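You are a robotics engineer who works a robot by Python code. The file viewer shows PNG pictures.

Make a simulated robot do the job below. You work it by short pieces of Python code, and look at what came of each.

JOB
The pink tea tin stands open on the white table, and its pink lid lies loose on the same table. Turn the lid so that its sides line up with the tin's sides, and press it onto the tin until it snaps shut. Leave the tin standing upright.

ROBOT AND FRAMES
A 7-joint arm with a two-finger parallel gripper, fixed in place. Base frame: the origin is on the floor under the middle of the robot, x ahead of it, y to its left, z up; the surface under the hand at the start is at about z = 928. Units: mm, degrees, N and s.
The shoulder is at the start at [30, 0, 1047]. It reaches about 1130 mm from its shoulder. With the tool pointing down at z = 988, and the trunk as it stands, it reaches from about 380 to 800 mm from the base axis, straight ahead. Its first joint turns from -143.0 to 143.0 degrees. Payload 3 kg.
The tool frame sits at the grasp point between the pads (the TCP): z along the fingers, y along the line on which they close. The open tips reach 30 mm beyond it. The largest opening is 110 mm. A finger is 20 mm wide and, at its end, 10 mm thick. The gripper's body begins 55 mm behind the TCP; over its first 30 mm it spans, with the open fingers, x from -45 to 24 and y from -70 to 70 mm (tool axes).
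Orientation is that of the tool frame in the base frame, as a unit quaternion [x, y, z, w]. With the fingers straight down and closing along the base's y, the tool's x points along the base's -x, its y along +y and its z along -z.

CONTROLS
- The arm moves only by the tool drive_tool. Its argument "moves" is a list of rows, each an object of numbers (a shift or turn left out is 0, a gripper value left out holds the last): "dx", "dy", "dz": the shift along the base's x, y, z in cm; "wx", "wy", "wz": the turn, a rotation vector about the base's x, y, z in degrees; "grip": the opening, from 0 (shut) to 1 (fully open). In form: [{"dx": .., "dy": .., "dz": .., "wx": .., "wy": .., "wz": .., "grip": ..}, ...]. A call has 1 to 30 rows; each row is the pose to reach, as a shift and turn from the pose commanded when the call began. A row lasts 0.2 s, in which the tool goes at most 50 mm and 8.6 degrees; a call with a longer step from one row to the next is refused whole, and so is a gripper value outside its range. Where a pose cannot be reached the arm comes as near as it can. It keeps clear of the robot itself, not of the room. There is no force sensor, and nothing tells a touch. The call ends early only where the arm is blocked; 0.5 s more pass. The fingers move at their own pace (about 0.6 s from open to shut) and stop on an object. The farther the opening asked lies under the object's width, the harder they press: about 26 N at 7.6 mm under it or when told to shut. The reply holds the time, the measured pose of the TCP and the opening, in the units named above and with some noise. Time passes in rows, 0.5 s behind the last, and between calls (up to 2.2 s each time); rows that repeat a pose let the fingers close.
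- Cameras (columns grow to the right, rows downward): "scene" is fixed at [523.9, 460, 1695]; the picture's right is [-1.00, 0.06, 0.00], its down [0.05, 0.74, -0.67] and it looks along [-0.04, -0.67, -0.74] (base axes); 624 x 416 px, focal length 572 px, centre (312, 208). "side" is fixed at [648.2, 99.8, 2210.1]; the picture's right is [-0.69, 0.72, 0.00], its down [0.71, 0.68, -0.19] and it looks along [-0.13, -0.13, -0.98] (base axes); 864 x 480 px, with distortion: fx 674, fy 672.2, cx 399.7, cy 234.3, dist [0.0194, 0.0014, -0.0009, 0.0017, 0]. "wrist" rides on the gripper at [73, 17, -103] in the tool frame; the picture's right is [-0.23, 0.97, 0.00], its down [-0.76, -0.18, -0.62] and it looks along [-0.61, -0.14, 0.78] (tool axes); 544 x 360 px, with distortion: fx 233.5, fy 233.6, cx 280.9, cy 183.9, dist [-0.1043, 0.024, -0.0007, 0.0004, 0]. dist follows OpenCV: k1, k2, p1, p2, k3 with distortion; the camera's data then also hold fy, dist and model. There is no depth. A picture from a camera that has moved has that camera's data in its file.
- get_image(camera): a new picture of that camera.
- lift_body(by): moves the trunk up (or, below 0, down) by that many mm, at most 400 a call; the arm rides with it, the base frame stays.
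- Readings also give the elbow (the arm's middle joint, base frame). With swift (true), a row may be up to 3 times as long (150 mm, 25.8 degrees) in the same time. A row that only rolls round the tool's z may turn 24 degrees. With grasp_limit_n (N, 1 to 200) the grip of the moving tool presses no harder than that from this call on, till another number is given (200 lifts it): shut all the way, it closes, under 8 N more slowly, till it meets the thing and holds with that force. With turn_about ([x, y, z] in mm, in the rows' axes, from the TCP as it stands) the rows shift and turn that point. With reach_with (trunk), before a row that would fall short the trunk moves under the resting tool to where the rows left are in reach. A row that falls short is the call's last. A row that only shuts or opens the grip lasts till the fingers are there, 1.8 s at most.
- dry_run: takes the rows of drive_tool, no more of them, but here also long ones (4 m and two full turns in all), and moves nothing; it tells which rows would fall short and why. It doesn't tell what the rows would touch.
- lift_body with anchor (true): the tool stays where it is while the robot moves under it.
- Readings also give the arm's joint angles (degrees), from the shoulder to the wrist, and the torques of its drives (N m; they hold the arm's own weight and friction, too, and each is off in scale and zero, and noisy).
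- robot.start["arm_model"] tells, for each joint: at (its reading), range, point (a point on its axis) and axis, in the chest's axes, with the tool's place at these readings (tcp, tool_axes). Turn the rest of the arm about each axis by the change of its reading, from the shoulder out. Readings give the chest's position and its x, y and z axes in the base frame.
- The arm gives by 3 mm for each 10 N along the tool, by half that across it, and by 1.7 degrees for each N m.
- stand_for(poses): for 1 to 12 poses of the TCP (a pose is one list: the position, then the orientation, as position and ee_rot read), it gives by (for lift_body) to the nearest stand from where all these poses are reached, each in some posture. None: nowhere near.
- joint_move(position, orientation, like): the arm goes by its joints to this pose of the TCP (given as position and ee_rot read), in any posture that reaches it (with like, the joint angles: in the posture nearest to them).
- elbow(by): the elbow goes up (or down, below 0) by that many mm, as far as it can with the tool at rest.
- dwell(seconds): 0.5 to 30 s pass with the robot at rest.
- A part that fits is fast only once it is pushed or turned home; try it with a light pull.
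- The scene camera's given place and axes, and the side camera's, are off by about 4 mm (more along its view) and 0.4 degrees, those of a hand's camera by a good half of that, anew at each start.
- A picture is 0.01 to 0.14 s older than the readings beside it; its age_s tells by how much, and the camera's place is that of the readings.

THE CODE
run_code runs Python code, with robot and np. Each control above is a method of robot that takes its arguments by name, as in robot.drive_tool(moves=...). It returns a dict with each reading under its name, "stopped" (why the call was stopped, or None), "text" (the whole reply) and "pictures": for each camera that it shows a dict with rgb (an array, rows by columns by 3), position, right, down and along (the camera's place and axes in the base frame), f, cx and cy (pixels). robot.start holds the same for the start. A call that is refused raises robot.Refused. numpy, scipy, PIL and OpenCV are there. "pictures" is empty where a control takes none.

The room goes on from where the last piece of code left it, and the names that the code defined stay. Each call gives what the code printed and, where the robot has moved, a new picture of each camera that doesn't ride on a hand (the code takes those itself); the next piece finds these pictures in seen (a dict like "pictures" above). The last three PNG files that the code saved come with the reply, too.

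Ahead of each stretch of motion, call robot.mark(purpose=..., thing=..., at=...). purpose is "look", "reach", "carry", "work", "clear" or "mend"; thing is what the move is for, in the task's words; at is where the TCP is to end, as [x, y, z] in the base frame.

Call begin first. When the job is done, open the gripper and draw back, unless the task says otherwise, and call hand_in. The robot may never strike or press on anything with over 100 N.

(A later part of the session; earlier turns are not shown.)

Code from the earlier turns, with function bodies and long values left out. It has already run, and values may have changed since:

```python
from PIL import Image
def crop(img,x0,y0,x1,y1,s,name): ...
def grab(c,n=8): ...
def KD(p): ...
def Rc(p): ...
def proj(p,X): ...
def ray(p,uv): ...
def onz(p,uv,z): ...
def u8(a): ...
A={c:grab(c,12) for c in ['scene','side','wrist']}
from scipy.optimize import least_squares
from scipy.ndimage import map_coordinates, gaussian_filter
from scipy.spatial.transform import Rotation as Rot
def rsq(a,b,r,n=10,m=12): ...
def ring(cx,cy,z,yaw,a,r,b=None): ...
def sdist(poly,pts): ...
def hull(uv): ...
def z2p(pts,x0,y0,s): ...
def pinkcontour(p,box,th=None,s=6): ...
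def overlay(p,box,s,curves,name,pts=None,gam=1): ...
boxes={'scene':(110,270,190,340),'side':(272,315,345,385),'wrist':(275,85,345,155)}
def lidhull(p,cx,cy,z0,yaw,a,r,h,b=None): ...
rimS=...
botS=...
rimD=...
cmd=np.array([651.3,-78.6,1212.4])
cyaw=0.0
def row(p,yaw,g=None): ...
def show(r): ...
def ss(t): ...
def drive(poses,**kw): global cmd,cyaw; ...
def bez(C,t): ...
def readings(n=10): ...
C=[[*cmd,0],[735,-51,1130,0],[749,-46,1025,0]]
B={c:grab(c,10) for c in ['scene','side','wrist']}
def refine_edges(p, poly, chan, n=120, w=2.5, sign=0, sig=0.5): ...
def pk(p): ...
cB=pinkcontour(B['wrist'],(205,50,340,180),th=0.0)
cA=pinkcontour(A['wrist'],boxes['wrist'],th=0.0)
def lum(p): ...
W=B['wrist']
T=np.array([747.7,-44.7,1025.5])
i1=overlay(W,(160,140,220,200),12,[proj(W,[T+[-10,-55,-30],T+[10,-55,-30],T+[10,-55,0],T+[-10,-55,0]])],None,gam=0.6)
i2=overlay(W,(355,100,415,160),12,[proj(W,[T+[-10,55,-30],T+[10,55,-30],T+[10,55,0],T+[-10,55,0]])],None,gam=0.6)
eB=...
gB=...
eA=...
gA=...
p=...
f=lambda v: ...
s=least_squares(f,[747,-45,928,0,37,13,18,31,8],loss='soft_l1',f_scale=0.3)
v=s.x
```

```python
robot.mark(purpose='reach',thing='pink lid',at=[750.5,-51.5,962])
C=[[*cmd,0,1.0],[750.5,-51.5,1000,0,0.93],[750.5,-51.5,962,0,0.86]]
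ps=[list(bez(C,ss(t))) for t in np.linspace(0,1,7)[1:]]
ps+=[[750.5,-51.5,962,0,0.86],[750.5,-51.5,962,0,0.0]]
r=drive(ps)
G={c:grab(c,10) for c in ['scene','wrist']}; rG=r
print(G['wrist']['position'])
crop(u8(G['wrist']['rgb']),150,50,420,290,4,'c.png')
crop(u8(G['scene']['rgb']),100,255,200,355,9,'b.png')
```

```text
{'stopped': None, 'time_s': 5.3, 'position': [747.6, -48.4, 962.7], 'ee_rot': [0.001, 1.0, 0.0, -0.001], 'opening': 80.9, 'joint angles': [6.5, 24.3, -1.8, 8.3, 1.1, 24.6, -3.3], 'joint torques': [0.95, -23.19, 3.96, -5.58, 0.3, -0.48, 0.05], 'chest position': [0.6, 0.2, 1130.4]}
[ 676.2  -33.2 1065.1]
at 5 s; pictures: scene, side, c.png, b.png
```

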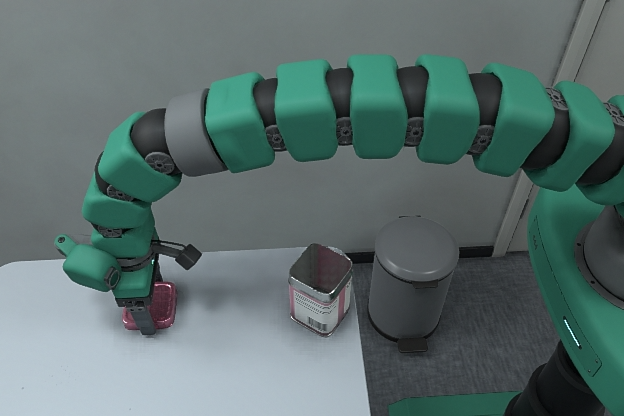

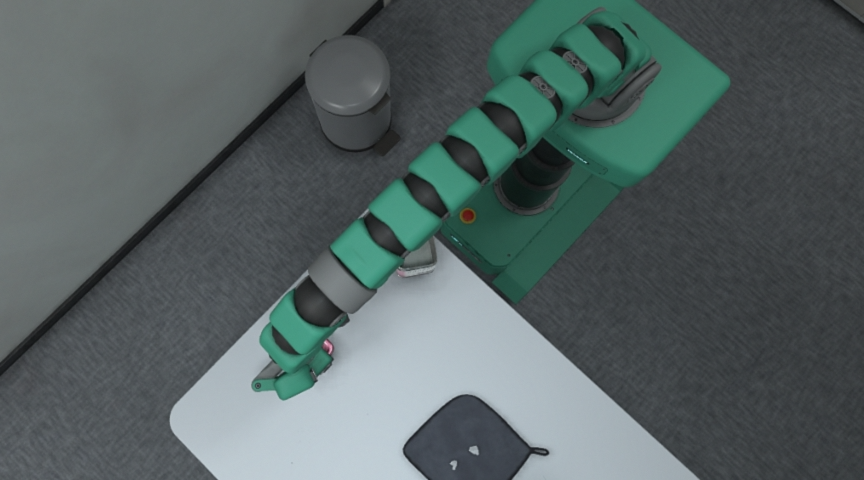

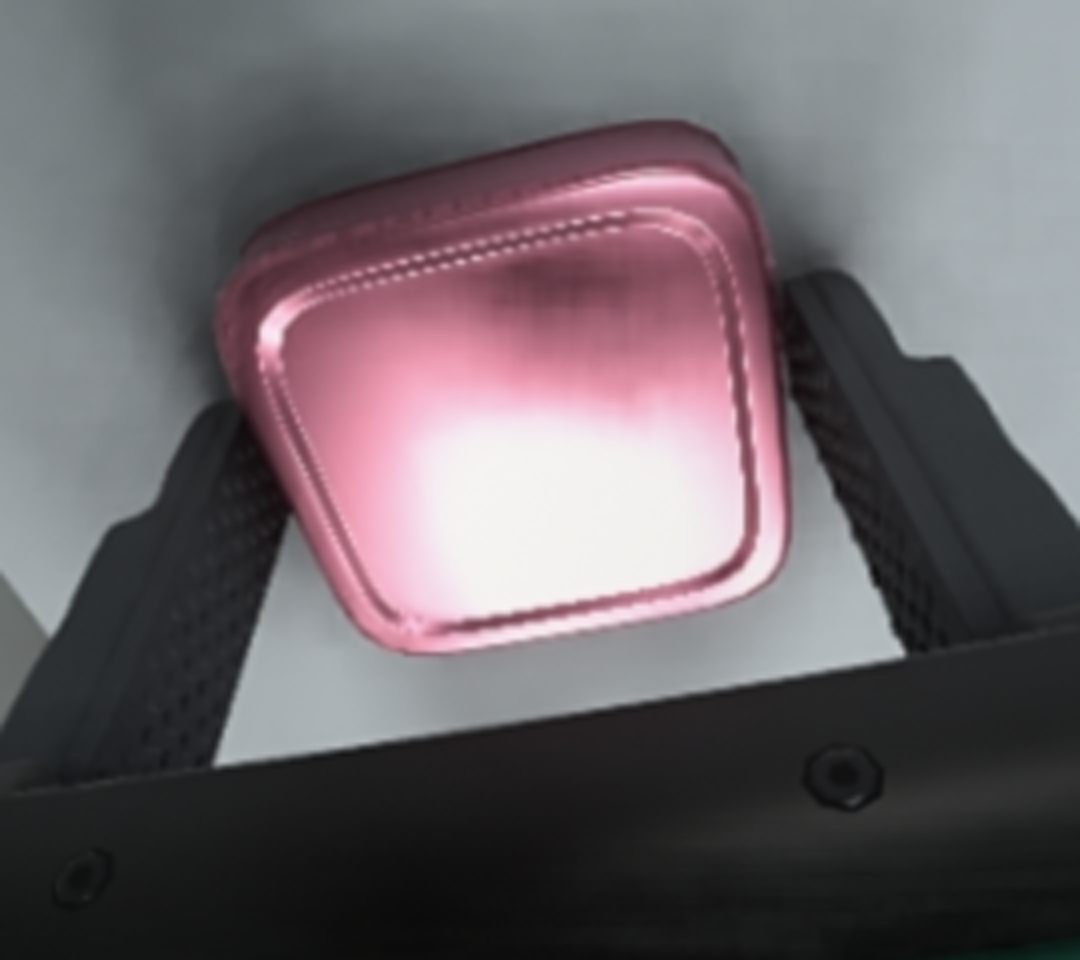

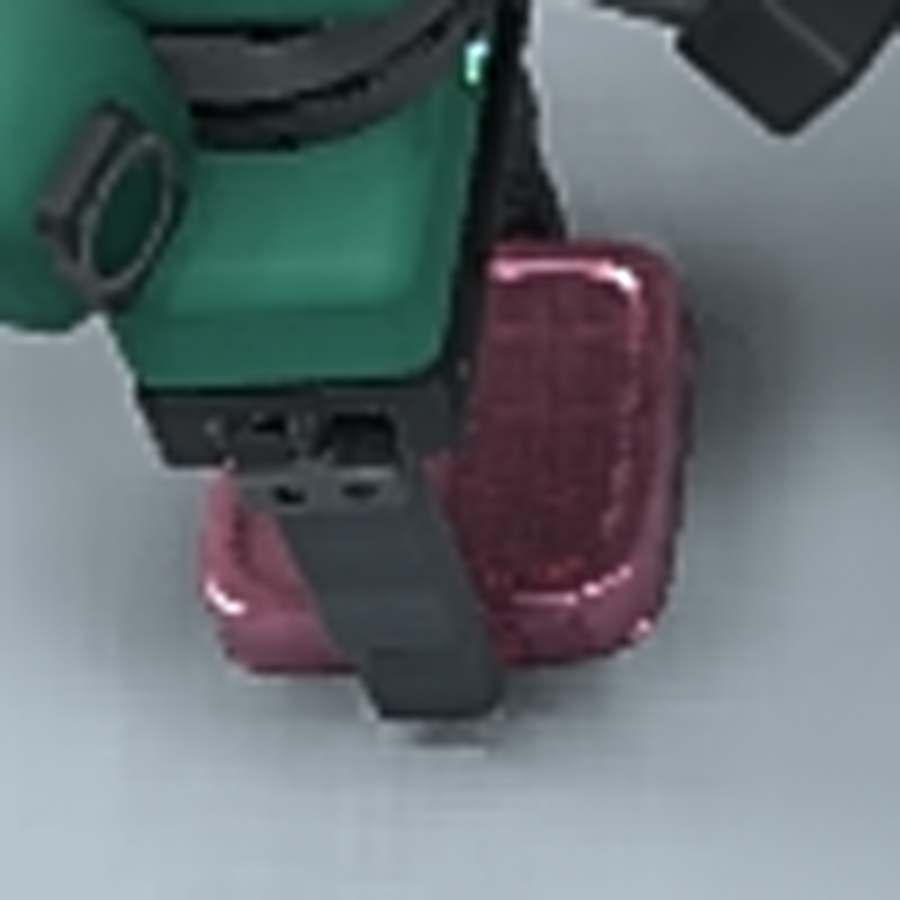

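```python
G2={c:grab(c,10) for c in ['scene','wrist']}
print(G2['wrist']['position'],G2['wrist']['age_s'], np.abs(G2['wrist']['rgb']-G['wrist']['rgb']).max())
r=robot.get_image(camera='wrist'); print([ (k,v) for k,v in r.items() if k!='pictures'])
overlay(G2['wrist'],(180,60,400,240),5,[],'c.png',gam=0.6)
crop(u8(G2['scene']['rgb']),100,255,200,355,9,'b.png')
```

```text
[ 676.2  -33.2 1065.1] 0.024 4.599999999999994
[('stopped', None), ('text', 'taken'), ('taken', '')]
at 5 s; pictures: c.png, b.png
```

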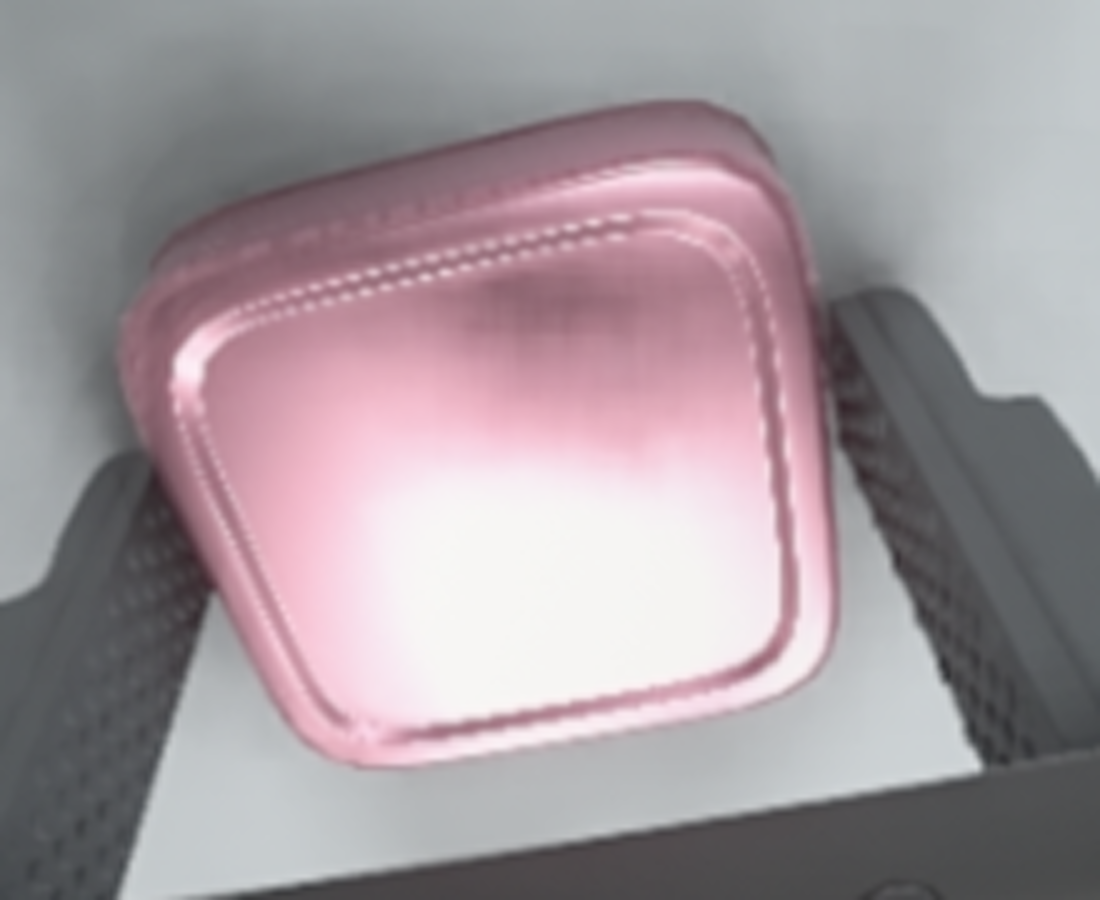

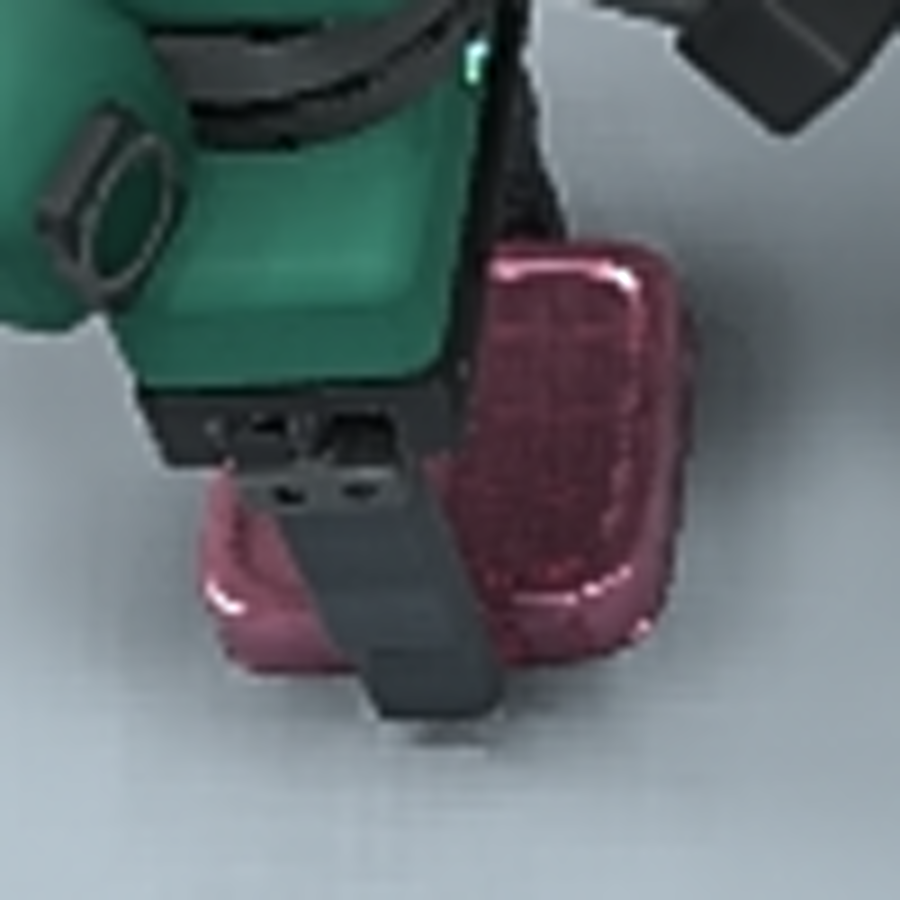

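```python
robot.mark(purpose='carry',thing='pink lid',at=[487,-31,1080])
C=[[*cmd,0],[750.5,-51.5,1110,0],[640,-47,1170,-30],[510,-39,1138,-36.5]]
ps=[list(bez(C,ss(t))) for t in np.linspace(0,1,17)[1:]]
print(np.linalg.norm(np.diff(np.array([C[0]]+ps)[:,:3],axis=0),axis=1).round(0))
r=drive(ps); rH=r
H={c:grab(c,12) for c in ['scene','wrist','side']}
print(H['wrist']['position'])
overlay(H['wrist'],(150,0,420,240),4,[],'c.png',gam=0.7)
crop(u8(H['scene']['rgb']),240,160,380,350,6,'b.png')
```

```text
[ 5. 14. 20. 25. 27. 29. 29. 30. 30. 30. 29. 27. 24. 19. 13.  5.]
{'stopped': None, 'time_s': 8.9, 'position': [507.4, -36.9, 1138.7], 'ee_rot': [0.314, 0.95, 0.001, -0.002], 'opening': 80.9, 'joint angles': [6.3, 7.2, -2.2, 25.4, 4.9, 18.9, 29.2], 'joint torques': [1.28, -14.28, 3.48, -4.67, 0.22, -0.64, 0.07], 'chest position': [0.2, 0.2, 1130.4]}
[ 460.4   19.1 1240.8]
at 9 s; pictures: scene, side, c.png, b.png
```

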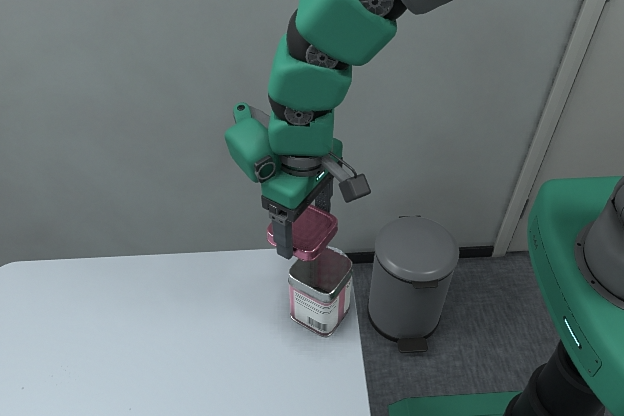

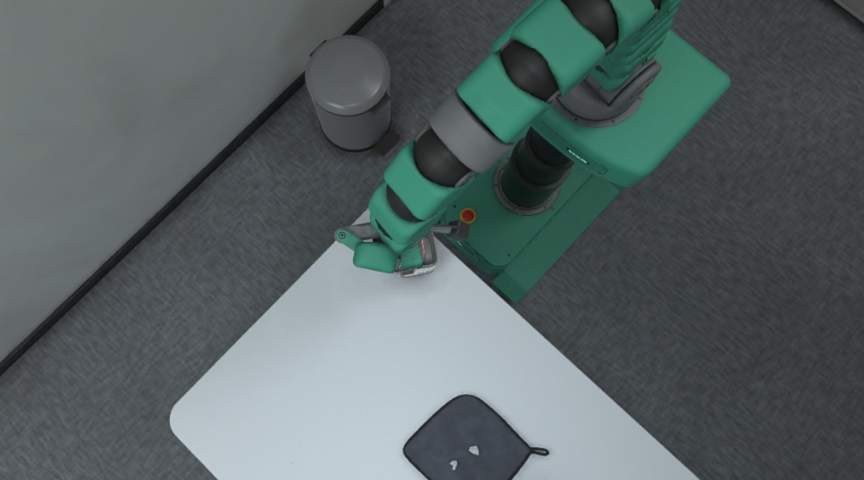

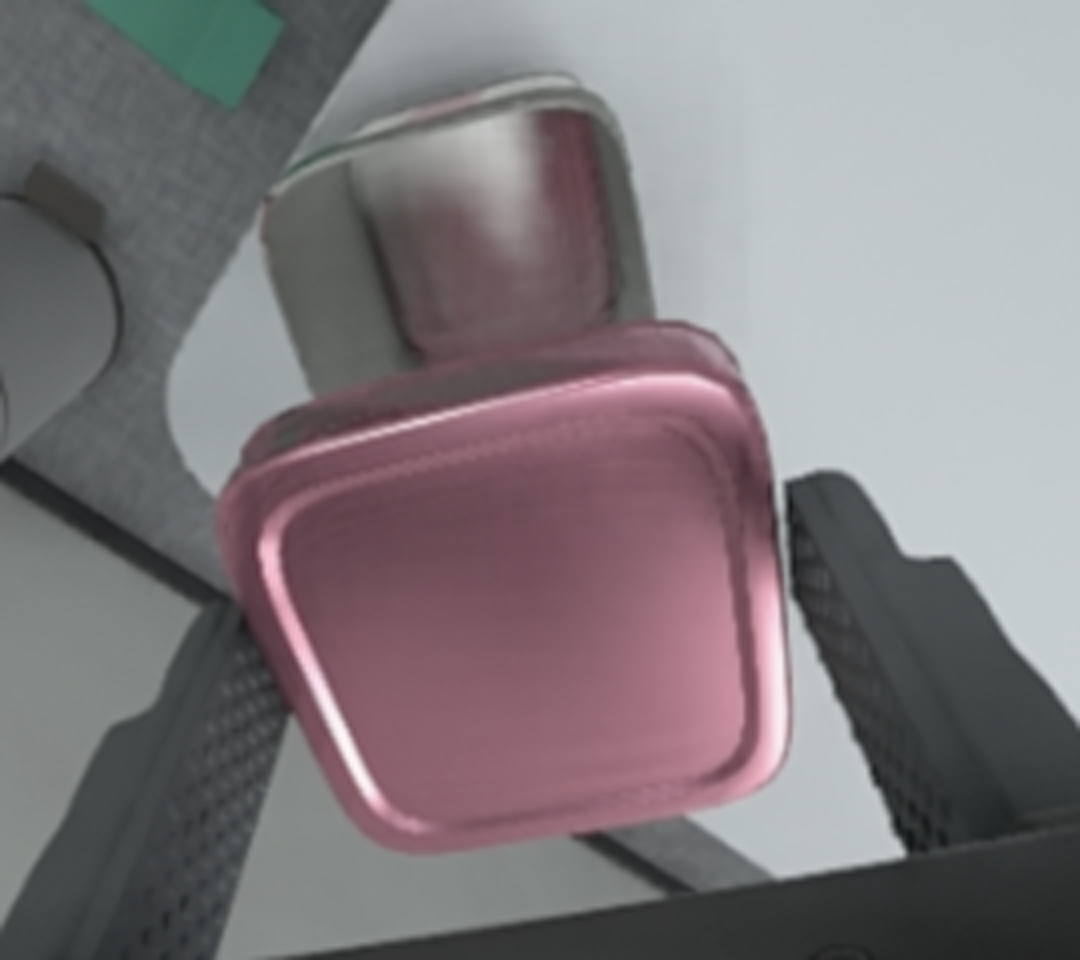

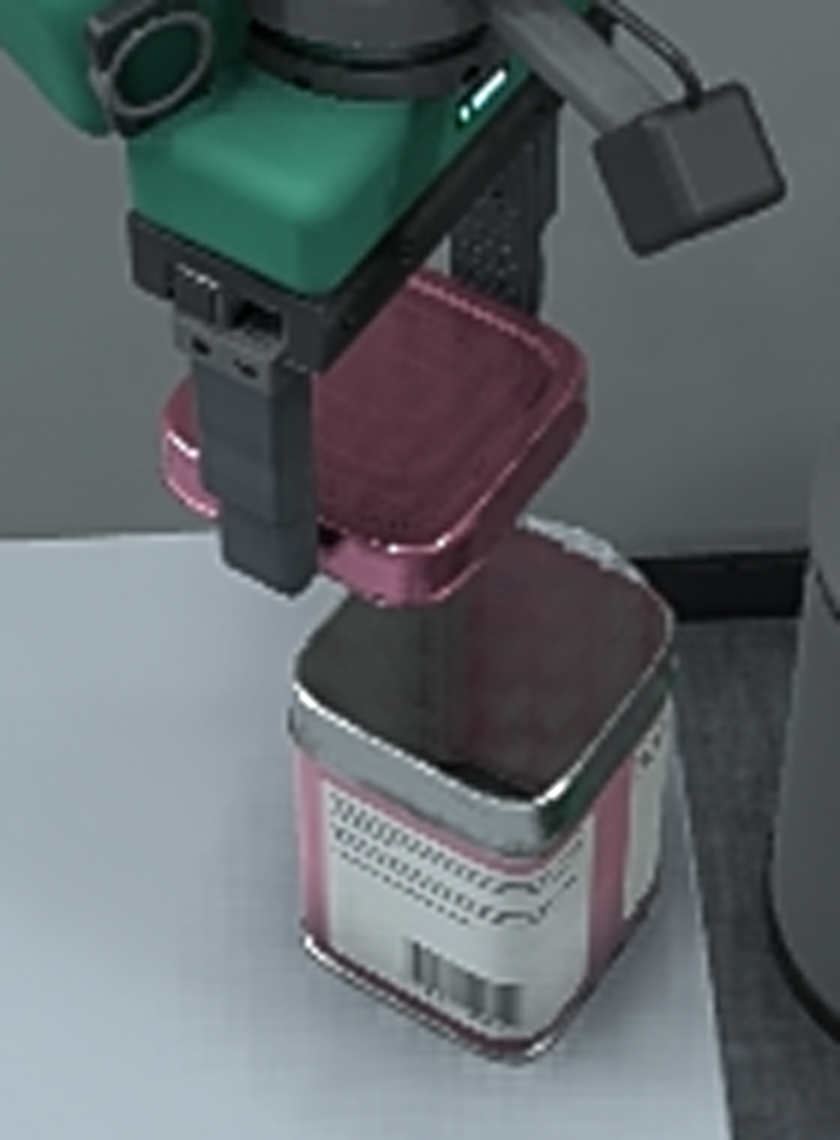

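```python
overlay(H['wrist'],(205,8,325,108),10,[],'a.png',gam=0.9)
overlay(H['scene'],(260,198,345,268),13,[],'b.png',gam=0.7)
overlay(H['wrist'],(195,70,355,222),7,[],'c.png',gam=0.9)
```

```text
at 9 s; pictures: a.png, b.png, c.png
```

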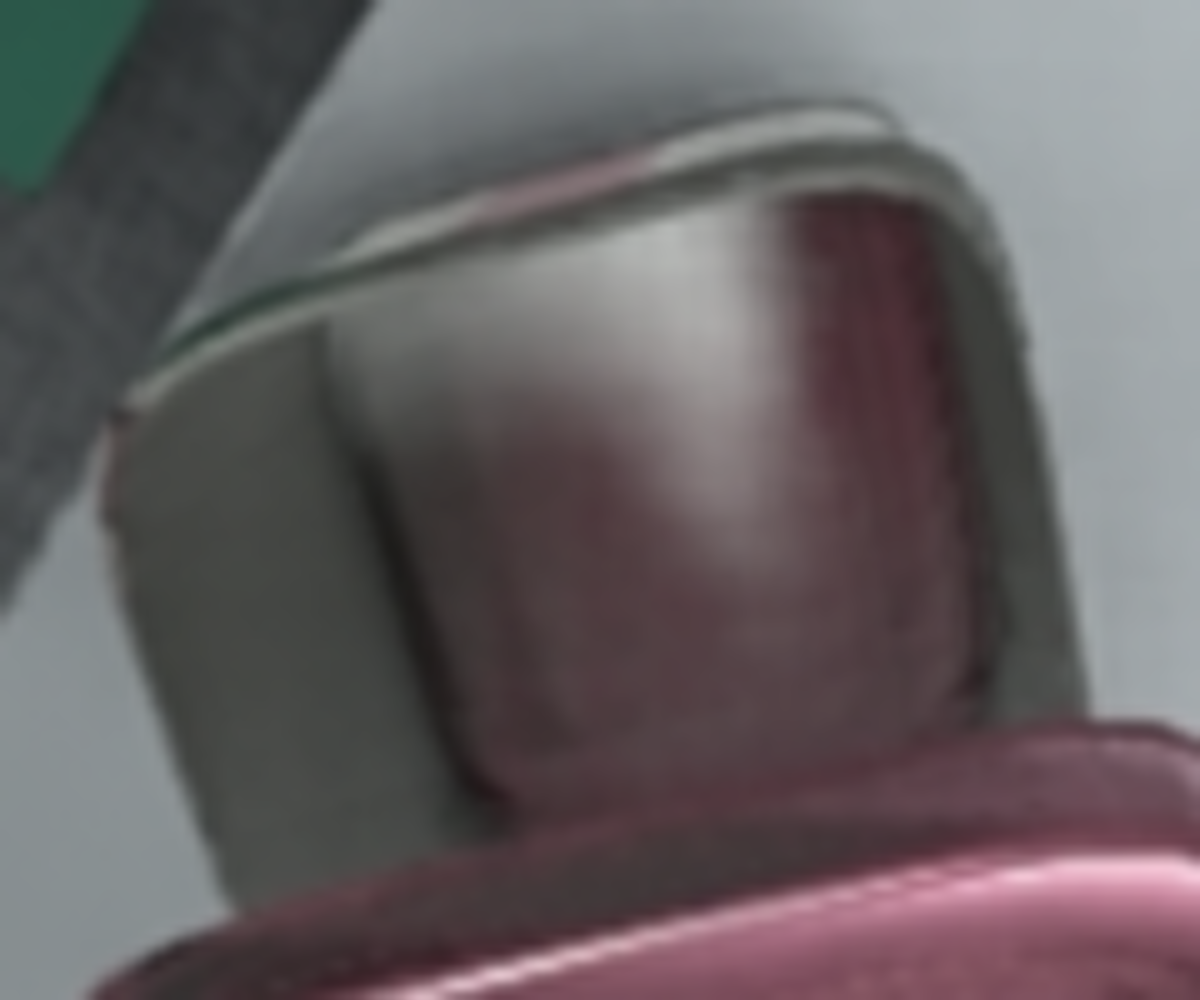

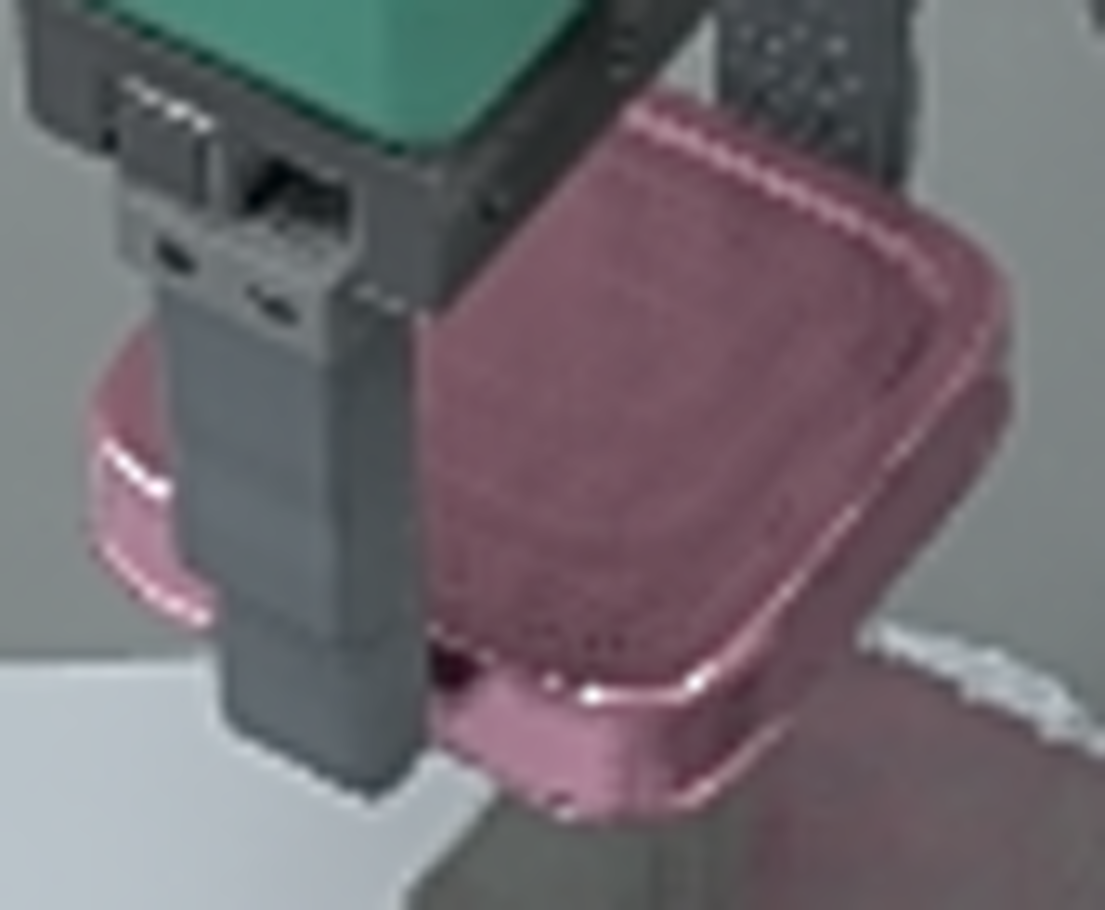

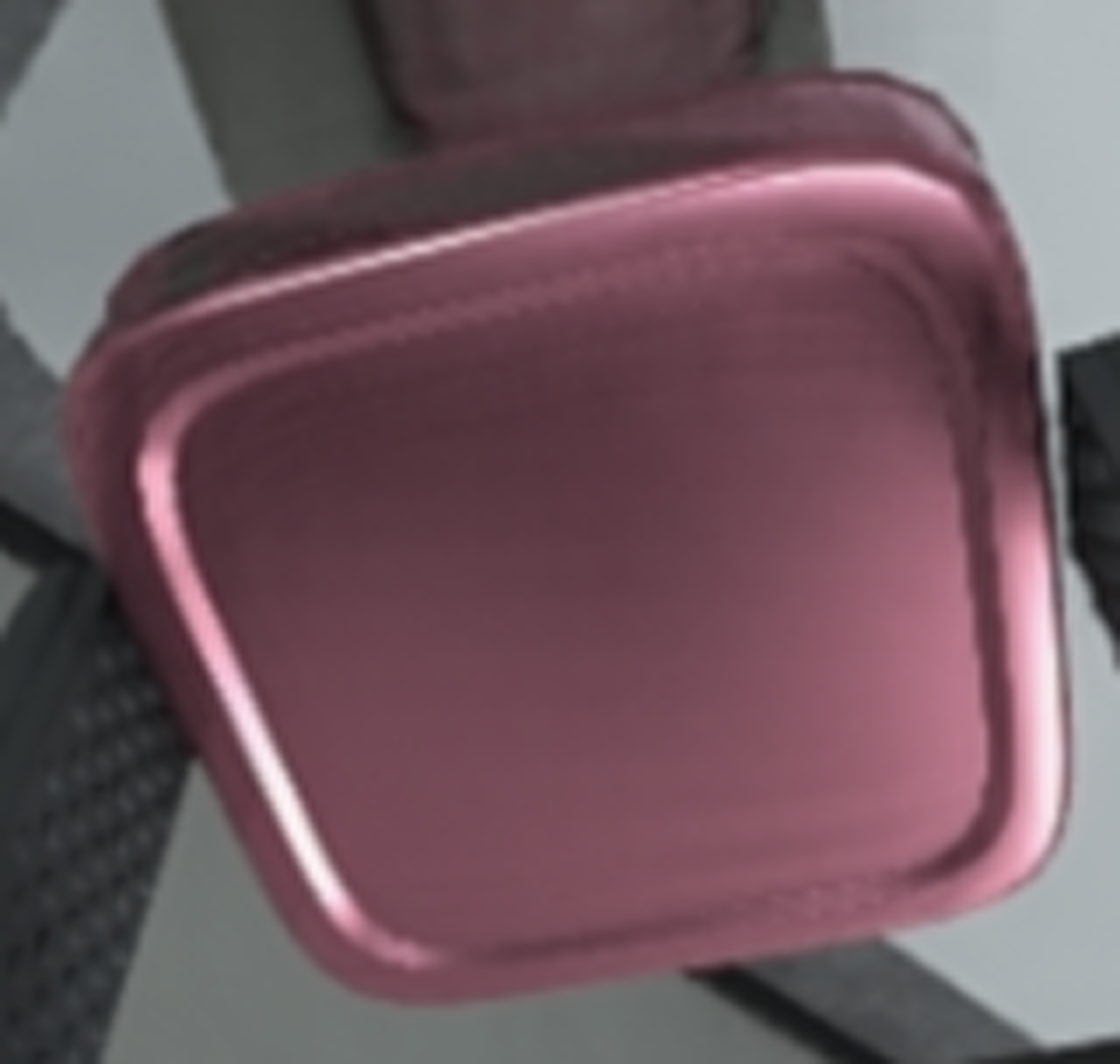

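```python
eH=z2p([(62,420),(75,480),(200,765),(250,860),(300,945),(345,988),(410,1004),(500,997),(600,983),(700,966),(800,949),(900,931),(980,912),(1040,880),(1068,820),(1070,740),(1060,600),(1048,460),(1035,330),(1015,240),(965,130),(930,92),(880,72),(820,70),(740,85),(640,108),(540,130),(440,152),(340,178),(240,208),(170,240),(120,285),(75,370)],195,70,7)
tHo=z2p([(102,490),(110,550),(145,670),(185,790),(230,900),(1090,710),(1065,560),(1040,410),(135,385),(200,345),(300,303),(450,255),(600,210),(760,175),(860,168),(930,182),(985,225)],205,8,10)
tHi=z2p([(140,408),(200,364),(300,325),(780,197),(860,188),(930,205),(985,265)],205,8,10)
tHb=z2p([(400,218),(500,188),(600,155),(700,124),(790,101),(860,100)],205,8,10)
sH=z2p([(88,420),(110,370),(145,325),(88,520),(120,585),(190,625),(460,757),(530,805),(610,824),(700,806),(790,725),(865,630),(940,530),(1005,435),(1012,310),(985,255),(920,207),(800,153),(700,108)],260,198,13)
sA=z2p([(178,510),(195,410),(215,305),(235,230),(270,192),(330,177),(430,171),(530,166),(630,161),(680,172),(708,205),(732,275),(722,380),(712,480),(698,570),(665,612),(600,634),(500,640),(400,644),(300,648),(235,646),(200,620)],105,265,10)
dA=z2p([(125,435),(140,390),(185,332),(140,485),(200,545),(280,627),(350,695),(415,718),(470,700),(550,622),(630,540),(690,475),(708,420),(685,365),(620,300),(550,232)],270,310,11)
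def adj(p,d,w):
    q=dict(p); R=Rc(p); dR=Rot.from_rotvec(np.radians(w)).as_matrix()
    q['position']=p['position']+R.T@d; R2=dR@R
    q['right'],q['down'],q['along']=R2; return q
def adjw(p,d,w):
    q=dict(p); R=Rc(p)@Rot.from_rotvec(np.radians(w)).as_matrix().T
    q['position']=p['position']+d; q['right'],q['down'],q['along']=R; return q
def lidpts(x,y,z0,yaw,a,r,h,ab,ch):
    return np.r_[ring(x,y,z0+0.7,yaw,ab,r+ab-a),ring(x,y,z0+h-ch,yaw,a,r),ring(x,y,z0+h-ch*.3,yaw,a-ch*.3,r-ch*.3),ring(x,y,z0+h,yaw,a-ch,r-ch)]
names=dict(wd=np.zeros(3),ww=np.zeros(3),sd=np.zeros(3),sw=np.zeros(3),dd=np.zeros(3),dw=np.zeros(3),
  z0=[928],lid=[750,-50.5,0],ls=[37.7,13,18,38,1.5],tin=[487,-31,1042,-36.5],ts=[36,12.3,37.5],
  hA=np.zeros(6),hB=np.zeros(6),hG=np.zeros(6),hH=np.zeros(6),slip=[0,0,0])
def pack(d): return np.concatenate([np.array(v,float) for v in d.values()])
def unpack(x,d):
    o={};i=0
    for k,v in d.items(): o[k]=x[i:i+len(v)]; i+=len(v)
    return o
def wcam(p,o,h): return adj(adjw(p,h[:3],h[3:]),o['wd'],o['ww'])
def carry(X,c0,c1):
    return ((X-c0['position'])@Rc(c0).T)@Rc(c1)+c1['position']
def build(o):
    m={}
    m['wA']=wcam(A['wrist'],o,o['hA']);m['wB']=wcam(B['wrist'],o,o['hB']);m['wG']=wcam(G['wrist'],o,o['hG']);m['wH']=wcam(H['wrist'],o,o['hH'])
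    m['s']=adj(A['scene'],o['sd'],o['sw']); m['d']=adj(A['side'],o['dd'],o['dw'])
    l=o['lid']; z0=o['z0'][0]; sl=o['slip']
    m['L0']=lidpts(l[0],l[1],z0,l[2],*o['ls'])
    m['LG']=lidpts(l[0]+sl[0],l[1]+sl[1],z0,l[2]+sl[2],*o['ls'])
    m['LH']=carry(m['LG'],m['wG'],m['wH'])
    t=o['tin'];a,r,ab=o['ts']
    m['ro']=ring(*t,a+.4,r+.4); m['ri']=ring(*t,a-.8,r-.8); m['rm']=ring(*t,a,r); m['rb']=ring(t[0],t[1],z0+.7,t[3],ab,r+ab-a)
    return m
def res(o,parts=False):
    m=build(o); hp=lambda c,X:hull(proj(m[c],m[X]))
    R=dict(eA=sdist(hp('wA','L0'),eA),eB=sdist(hp('wB','L0'),eB),eH=sdist(hp('wH','LH'),eH),sA=sdist(hp('s','L0'),sA),sH=sdist(hp('s','LH'),sH),dA=sdist(hp('d','L0'),dA),
      tHo=sdist(proj(m['wH'],m['ro']),tHo),tHi=sdist(proj(m['wH'],m['ri']),tHi),tHb=sdist(proj(m['wH'],m['rb']),tHb),
      rimS=sdist(proj(m['s'],m['rm']),rimS),botS=sdist(proj(m['s'],m['rb']),botS),rimD=sdist(proj(m['d'],m['ro']),rimD))
    if parts: return R
    pr=[o['wd']/2.5,o['ww']/.25,o['sd']/4,o['sw']/.4,o['dd']/4,o['dw']/.4,(o['z0']-928)/3,o['slip']/[.3,.5,.5],[(o['ls'][4]-1.5)/1]]
    for k in ['hA','hB','hG','hH']: pr.append(o[k]/[.5,.5,.5,.1,.1,.1])
    return np.concatenate([v/0.35 for v in R.values()]+pr)
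s=least_squares(lambda x:res(unpack(x,names)),pack(names),loss='soft_l1',x_scale='jac',max_nfev=40)
o=unpack(s.x,names); np.set_printoptions(suppress=True,precision=2)
for k,v in o.items(): print(k,v)
print({k:(round(v.mean(),2),round(v.std(),2)) for k,v in res(o,True).items()})
m=build(o)
def offs(x):
    o=unpack(x,names); m=build(o); b=m['LH'][:88]; c=b.mean(0); e=b[0]-b[75]
    yaw=np.degrees(np.arctan2(e[1],e[0]))-90
    return np.r_[o['tin'][:3]-c,o['tin'][3]-yaw]
d0=offs(s.x); Jo=np.array([(offs(s.x+1e-3*e)-d0)/1e-3 for e in np.eye(len(s.x))]).T
Cv=np.linalg.inv(s.jac.T@s.jac); print('tin-lid',d0,np.sqrt(np.diag(Jo@Cv@Jo.T)))
overlay(H['wrist'],(195,8,355,222),5,[hull(proj(m['wH'],m['LH'])),proj(m['wH'],m['ro']),proj(m['wH'],m['rb'])],'a.png')
overlay(H['scene'],(260,198,360,345),7,[hull(proj(m['s'],m['LH'])),proj(m['s'],m['rm']),proj(m['s'],m['rb'])],'b.png',gam=.7)
```

```text
wd [ 4.8  -1.23  1.43]
ww [0.09 0.05 0.13]
sd [-10.09  -0.83  -3.98]
sw [-0.34 -0.2   0.15]
dd [ 0.42 -1.32  1.32]
dw [-0.05  0.22 -0.01]
z0 [929.65]
lid [750.8  -45.91   0.04]
ls [37.92 13.69 18.39 38.51  1.75]
tin [ 488.09  -23.82 1043.22  -36.34]
ts [35.98 13.11 37.57]
hA [ 0.17  0.12  0.17  0.04 -0.07 -0.  ]
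hB [-0.08 -0.02  0.   -0.01  0.01  0.01]
hG [-0.27  0.03 -0.31 -0.04  0.05 -0.01]
hH [ 0.12 -0.13  0.04 -0.01  0.    0.  ]
slip [ 0.09 -0.03  0.21]
{'eA': (np.float64(-0.03), np.float64(0.22)), 'eB': (np.float64(0.01), np.float64(0.35)), 'eH': (np.float64(-0.0), np.float64(0.39)), 'sA': (np.float64(0.06), np.float64(0.15)), 'sH': (np.float64(-0.04), np.float64(0.27)), 'dA': (np.float64(0.03), np.float64(0.14)), 'tHo': (np.float64(0.15), np.float64(0.59)), 'tHi': (np.float64(-0.1), np.float64(0.3)), 'tHb': (np.float64(-0.17), np.float64(0.34)), 'rimS': (np.float64(-0.08), np.float64(0.24)), 'botS': (np.float64(0.11), np.float64(0.25)), 'rimD': (np.float64(0.1), np.float64(0.21))}
tin-lid [-24.91  12.23 -63.18  -0.07] [0.25 0.35 0.61 0.32]
at 9 s; pictures: a.png, b.png
```

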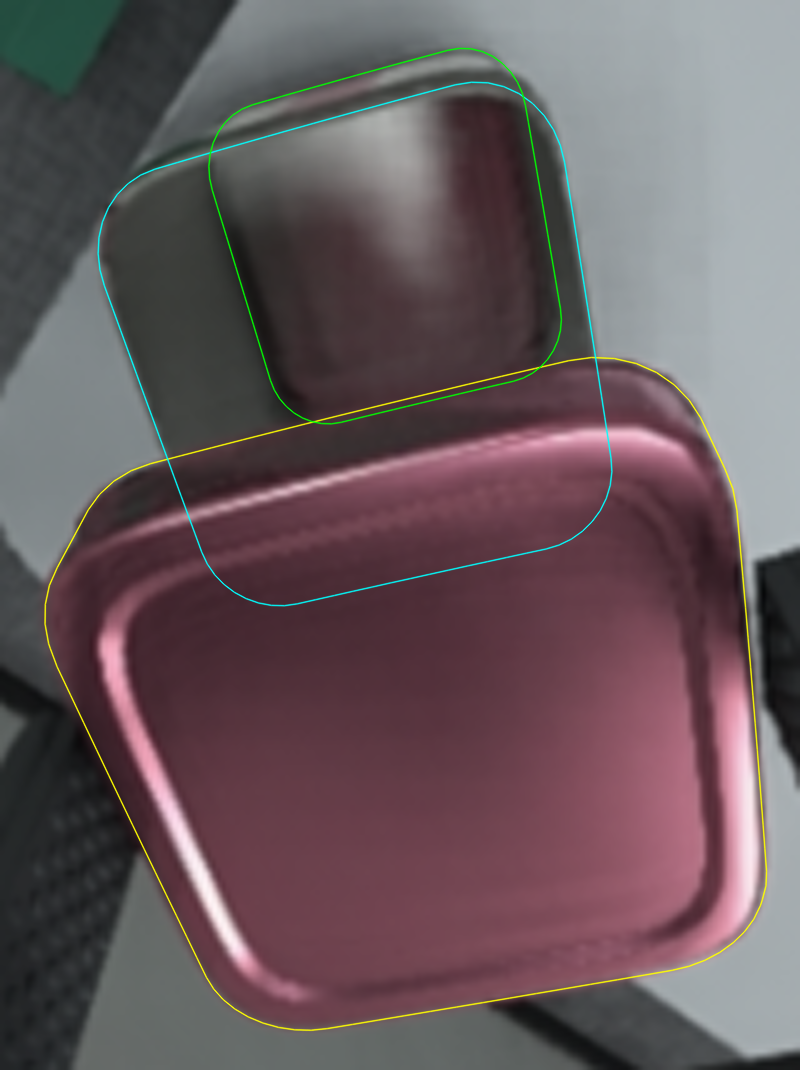

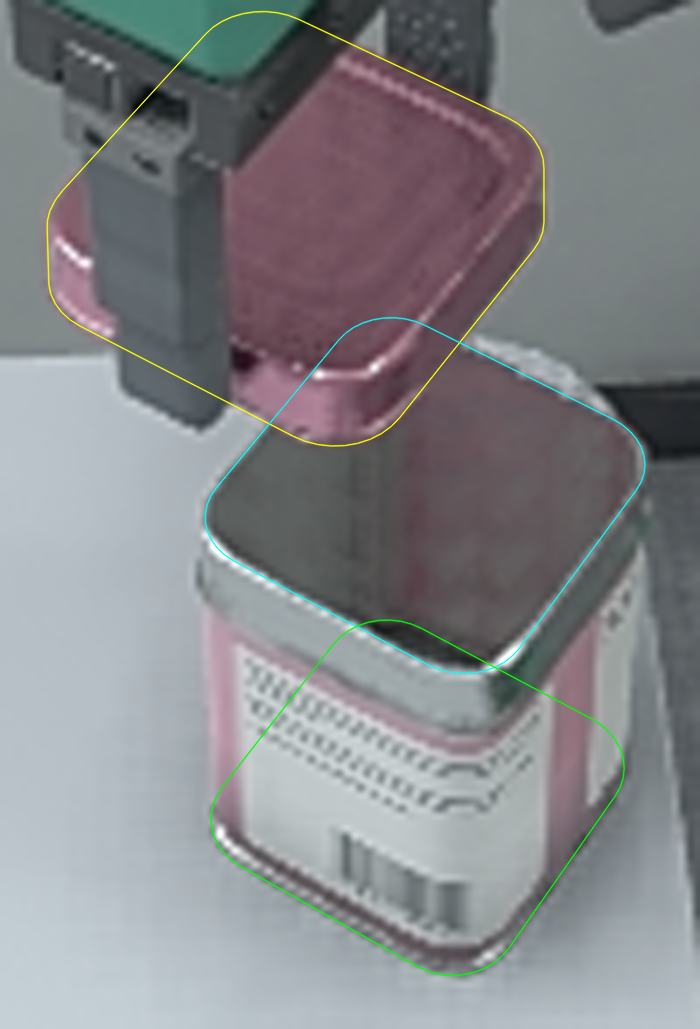

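```python
def solve(wdS,hS,x0,extra=None):
    def r2(x):
        o=unpack(x,names); R=res(o,True)
        pr=[o['wd']/wdS,o['ww']/.25,o['sd']/4,o['sw']/.4,o['dd']/4,o['dw']/.4,(o['z0']-928)/3,o['slip']/[.3,.5,.5],[(o['ls'][4]-1.5)/1]]
        for k in ['hA','hB','hG','hH']: pr.append(o[k]/hS)
        if extra: pr.append(extra(o))
        d=np.concatenate([v/0.35 for v in R.values()]); d=np.sign(d)*np.sqrt(2*(np.sqrt(1+d*d)-1))
        return np.concatenate([d]+pr)
    return least_squares(r2,x0,x_scale='jac',max_nfev=25)
for wdS,hS in [(np.array([.7,1.5,2.5]),np.array([.5,.5,.5,.1,.1,.1])),(np.array([.7,1.5,2.5]),np.array([2,2,2,.3,.3,.3])),(np.array([2.5,2.5,2.5]),np.array([1,1,1,.2,.2,.2]))]:
    s2=solve(wdS,hS,s.x); o2=unpack(s2.x,names); print(offs(s2.x),round(s2.cost,1),{k:o2[k] for k in ['wd','ww','sd','sw','hG','hH','z0','lid','tin','ls','ts']})
```

```text
[-24.77  12.26 -63.25  -0.07] 69.9 {'wd': array([ 0.74, -1.23,  1.5 ]), 'ww': array([ 0.08, -0.04,  0.08]), 'sd': array([-6.6 , -1.7 , -4.09]), 'sw': array([-0.43, -0.1 ,  0.04]), 'hG': array([-0.42,  0.15, -0.41, -0.03,  0.07, -0.01]), 'hH': array([ 0.55, -0.31,  0.09, -0.04, -0.06,  0.01]), 'z0': array([928.93]), 'lid': array([749.88, -49.39,   0.03]), 'tin': array([ 486.05,  -26.67, 1042.71,  -36.36]), 'ls': array([38.  , 13.66, 18.6 , 38.57,  1.73]), 'ts': array([36.1 , 13.11, 37.59])}
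[-25.02  12.17 -63.34  -0.1 ] 64.3 {'wd': array([ 0.17, -0.95,  0.91]), 'ww': array([-0.01,  0.07,  0.14]), 'sd': array([-6.8 , -3.  , -2.08]), 'sw': array([-0.4 , -0.13,  0.2 ]), 'hG': array([-1.19,  0.97, -1.03, -0.2 ,  0.1 , -0.03]), 'hH': array([ 1.03, -1.21, -0.66, -0.11, -0.05,  0.07]), 'z0': array([929.13]), 'lid': array([748.56, -49.83,   0.13]), 'tin': array([ 485.4 ,  -28.03, 1042.73,  -36.26]), 'ls': array([38.01, 13.75, 18.27, 38.59,  1.64]), 'ts': array([36.06, 13.15, 37.63])}
[-24.93  12.16 -63.33  -0.08] 65.4 {'wd': array([ 2.56, -1.73,  1.24]), 'ww': array([0.04, 0.06, 0.14]), 'sd': array([-7.39, -1.75, -2.86]), 'sw': array([-0.36, -0.12,  0.16]), 'hG': array([-0.53,  0.37, -0.52, -0.11,  0.09, -0.02]), 'hH': array([ 0.38, -0.69, -0.02, -0.08, -0.04,  0.02]), 'z0': array([929.11]), 'lid': array([749.41, -47.73,   0.09]), 'tin': array([ 486.37,  -25.65, 1042.83,  -36.31]), 'ls': array([37.96, 13.73, 18.28, 38.55,  1.66]), 'ts': array([36.02, 13.12, 37.54])}
at 9 s; pictures: none, as the robot has not moved
```

```python
robot.mark(purpose='carry',thing='pink lid',at=[485.1,-26.8,1081.5])
C=[[*cmd,-36.5],[485.1,-26.8,1120,-36.55],[485.1,-26.8,1081.5,-36.6]]
r=drive([list(bez(C,ss(t))) for t in np.linspace(0,1,8)[1:]]); rJ=r
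J={c:grab(c,12) for c in ['scene','wrist']}
print(J['wrist']['position'],J['wrist']['position']-H['wrist']['position'])
o=unpack(s2.x,names); m=build(o)
wJ=wcam(J['wrist'],o,o['hH']); LJ=carry(m['LH'],m['wH'],wJ); print(o['tin'][:3]-LJ[:88].mean(0))
i1=overlay(J['wrist'],(195,50,355,222),6,[hull(proj(wJ,LJ)),proj(wJ,m['ro']),proj(wJ,m['rb'])],'a.png',gam=.8)
i1=overlay(J['scene'],(275,225,365,315),9,[hull(proj(m['s'],LJ)),proj(m['s'],m['rm'])],None,gam=.7)
i2=overlay(J['scene'],(275,225,365,315),9,[],None,gam=.7)
Image.fromarray(np.hstack([i1,i2])).save('b.png')
overlay(J['wrist'],(195,40,355,130),8,[],'c.png',gam=.8)
```

```text
{'stopped': None, 'time_s': 10.6, 'position': [481.7, -26.0, 1082.3], 'ee_rot': [0.314, 0.95, 0.001, -0.002], 'opening': 80.9, 'joint angles': [4.5, 7.5, -2.2, 28.4, 5.9, 14.7, 29.5], 'joint torques': [1.04, -15.38, 4.0, -4.97, 0.19, -0.49, 0.07], 'chest position': [0.3, 0.2, 1130.4]}
[ 435.4   32.1 1185.7] [-25.   13.  -55.1]
[-0.27 -1.1  -8.25]
at 11 s; pictures: scene, side, a.png, b.png, c.png
```

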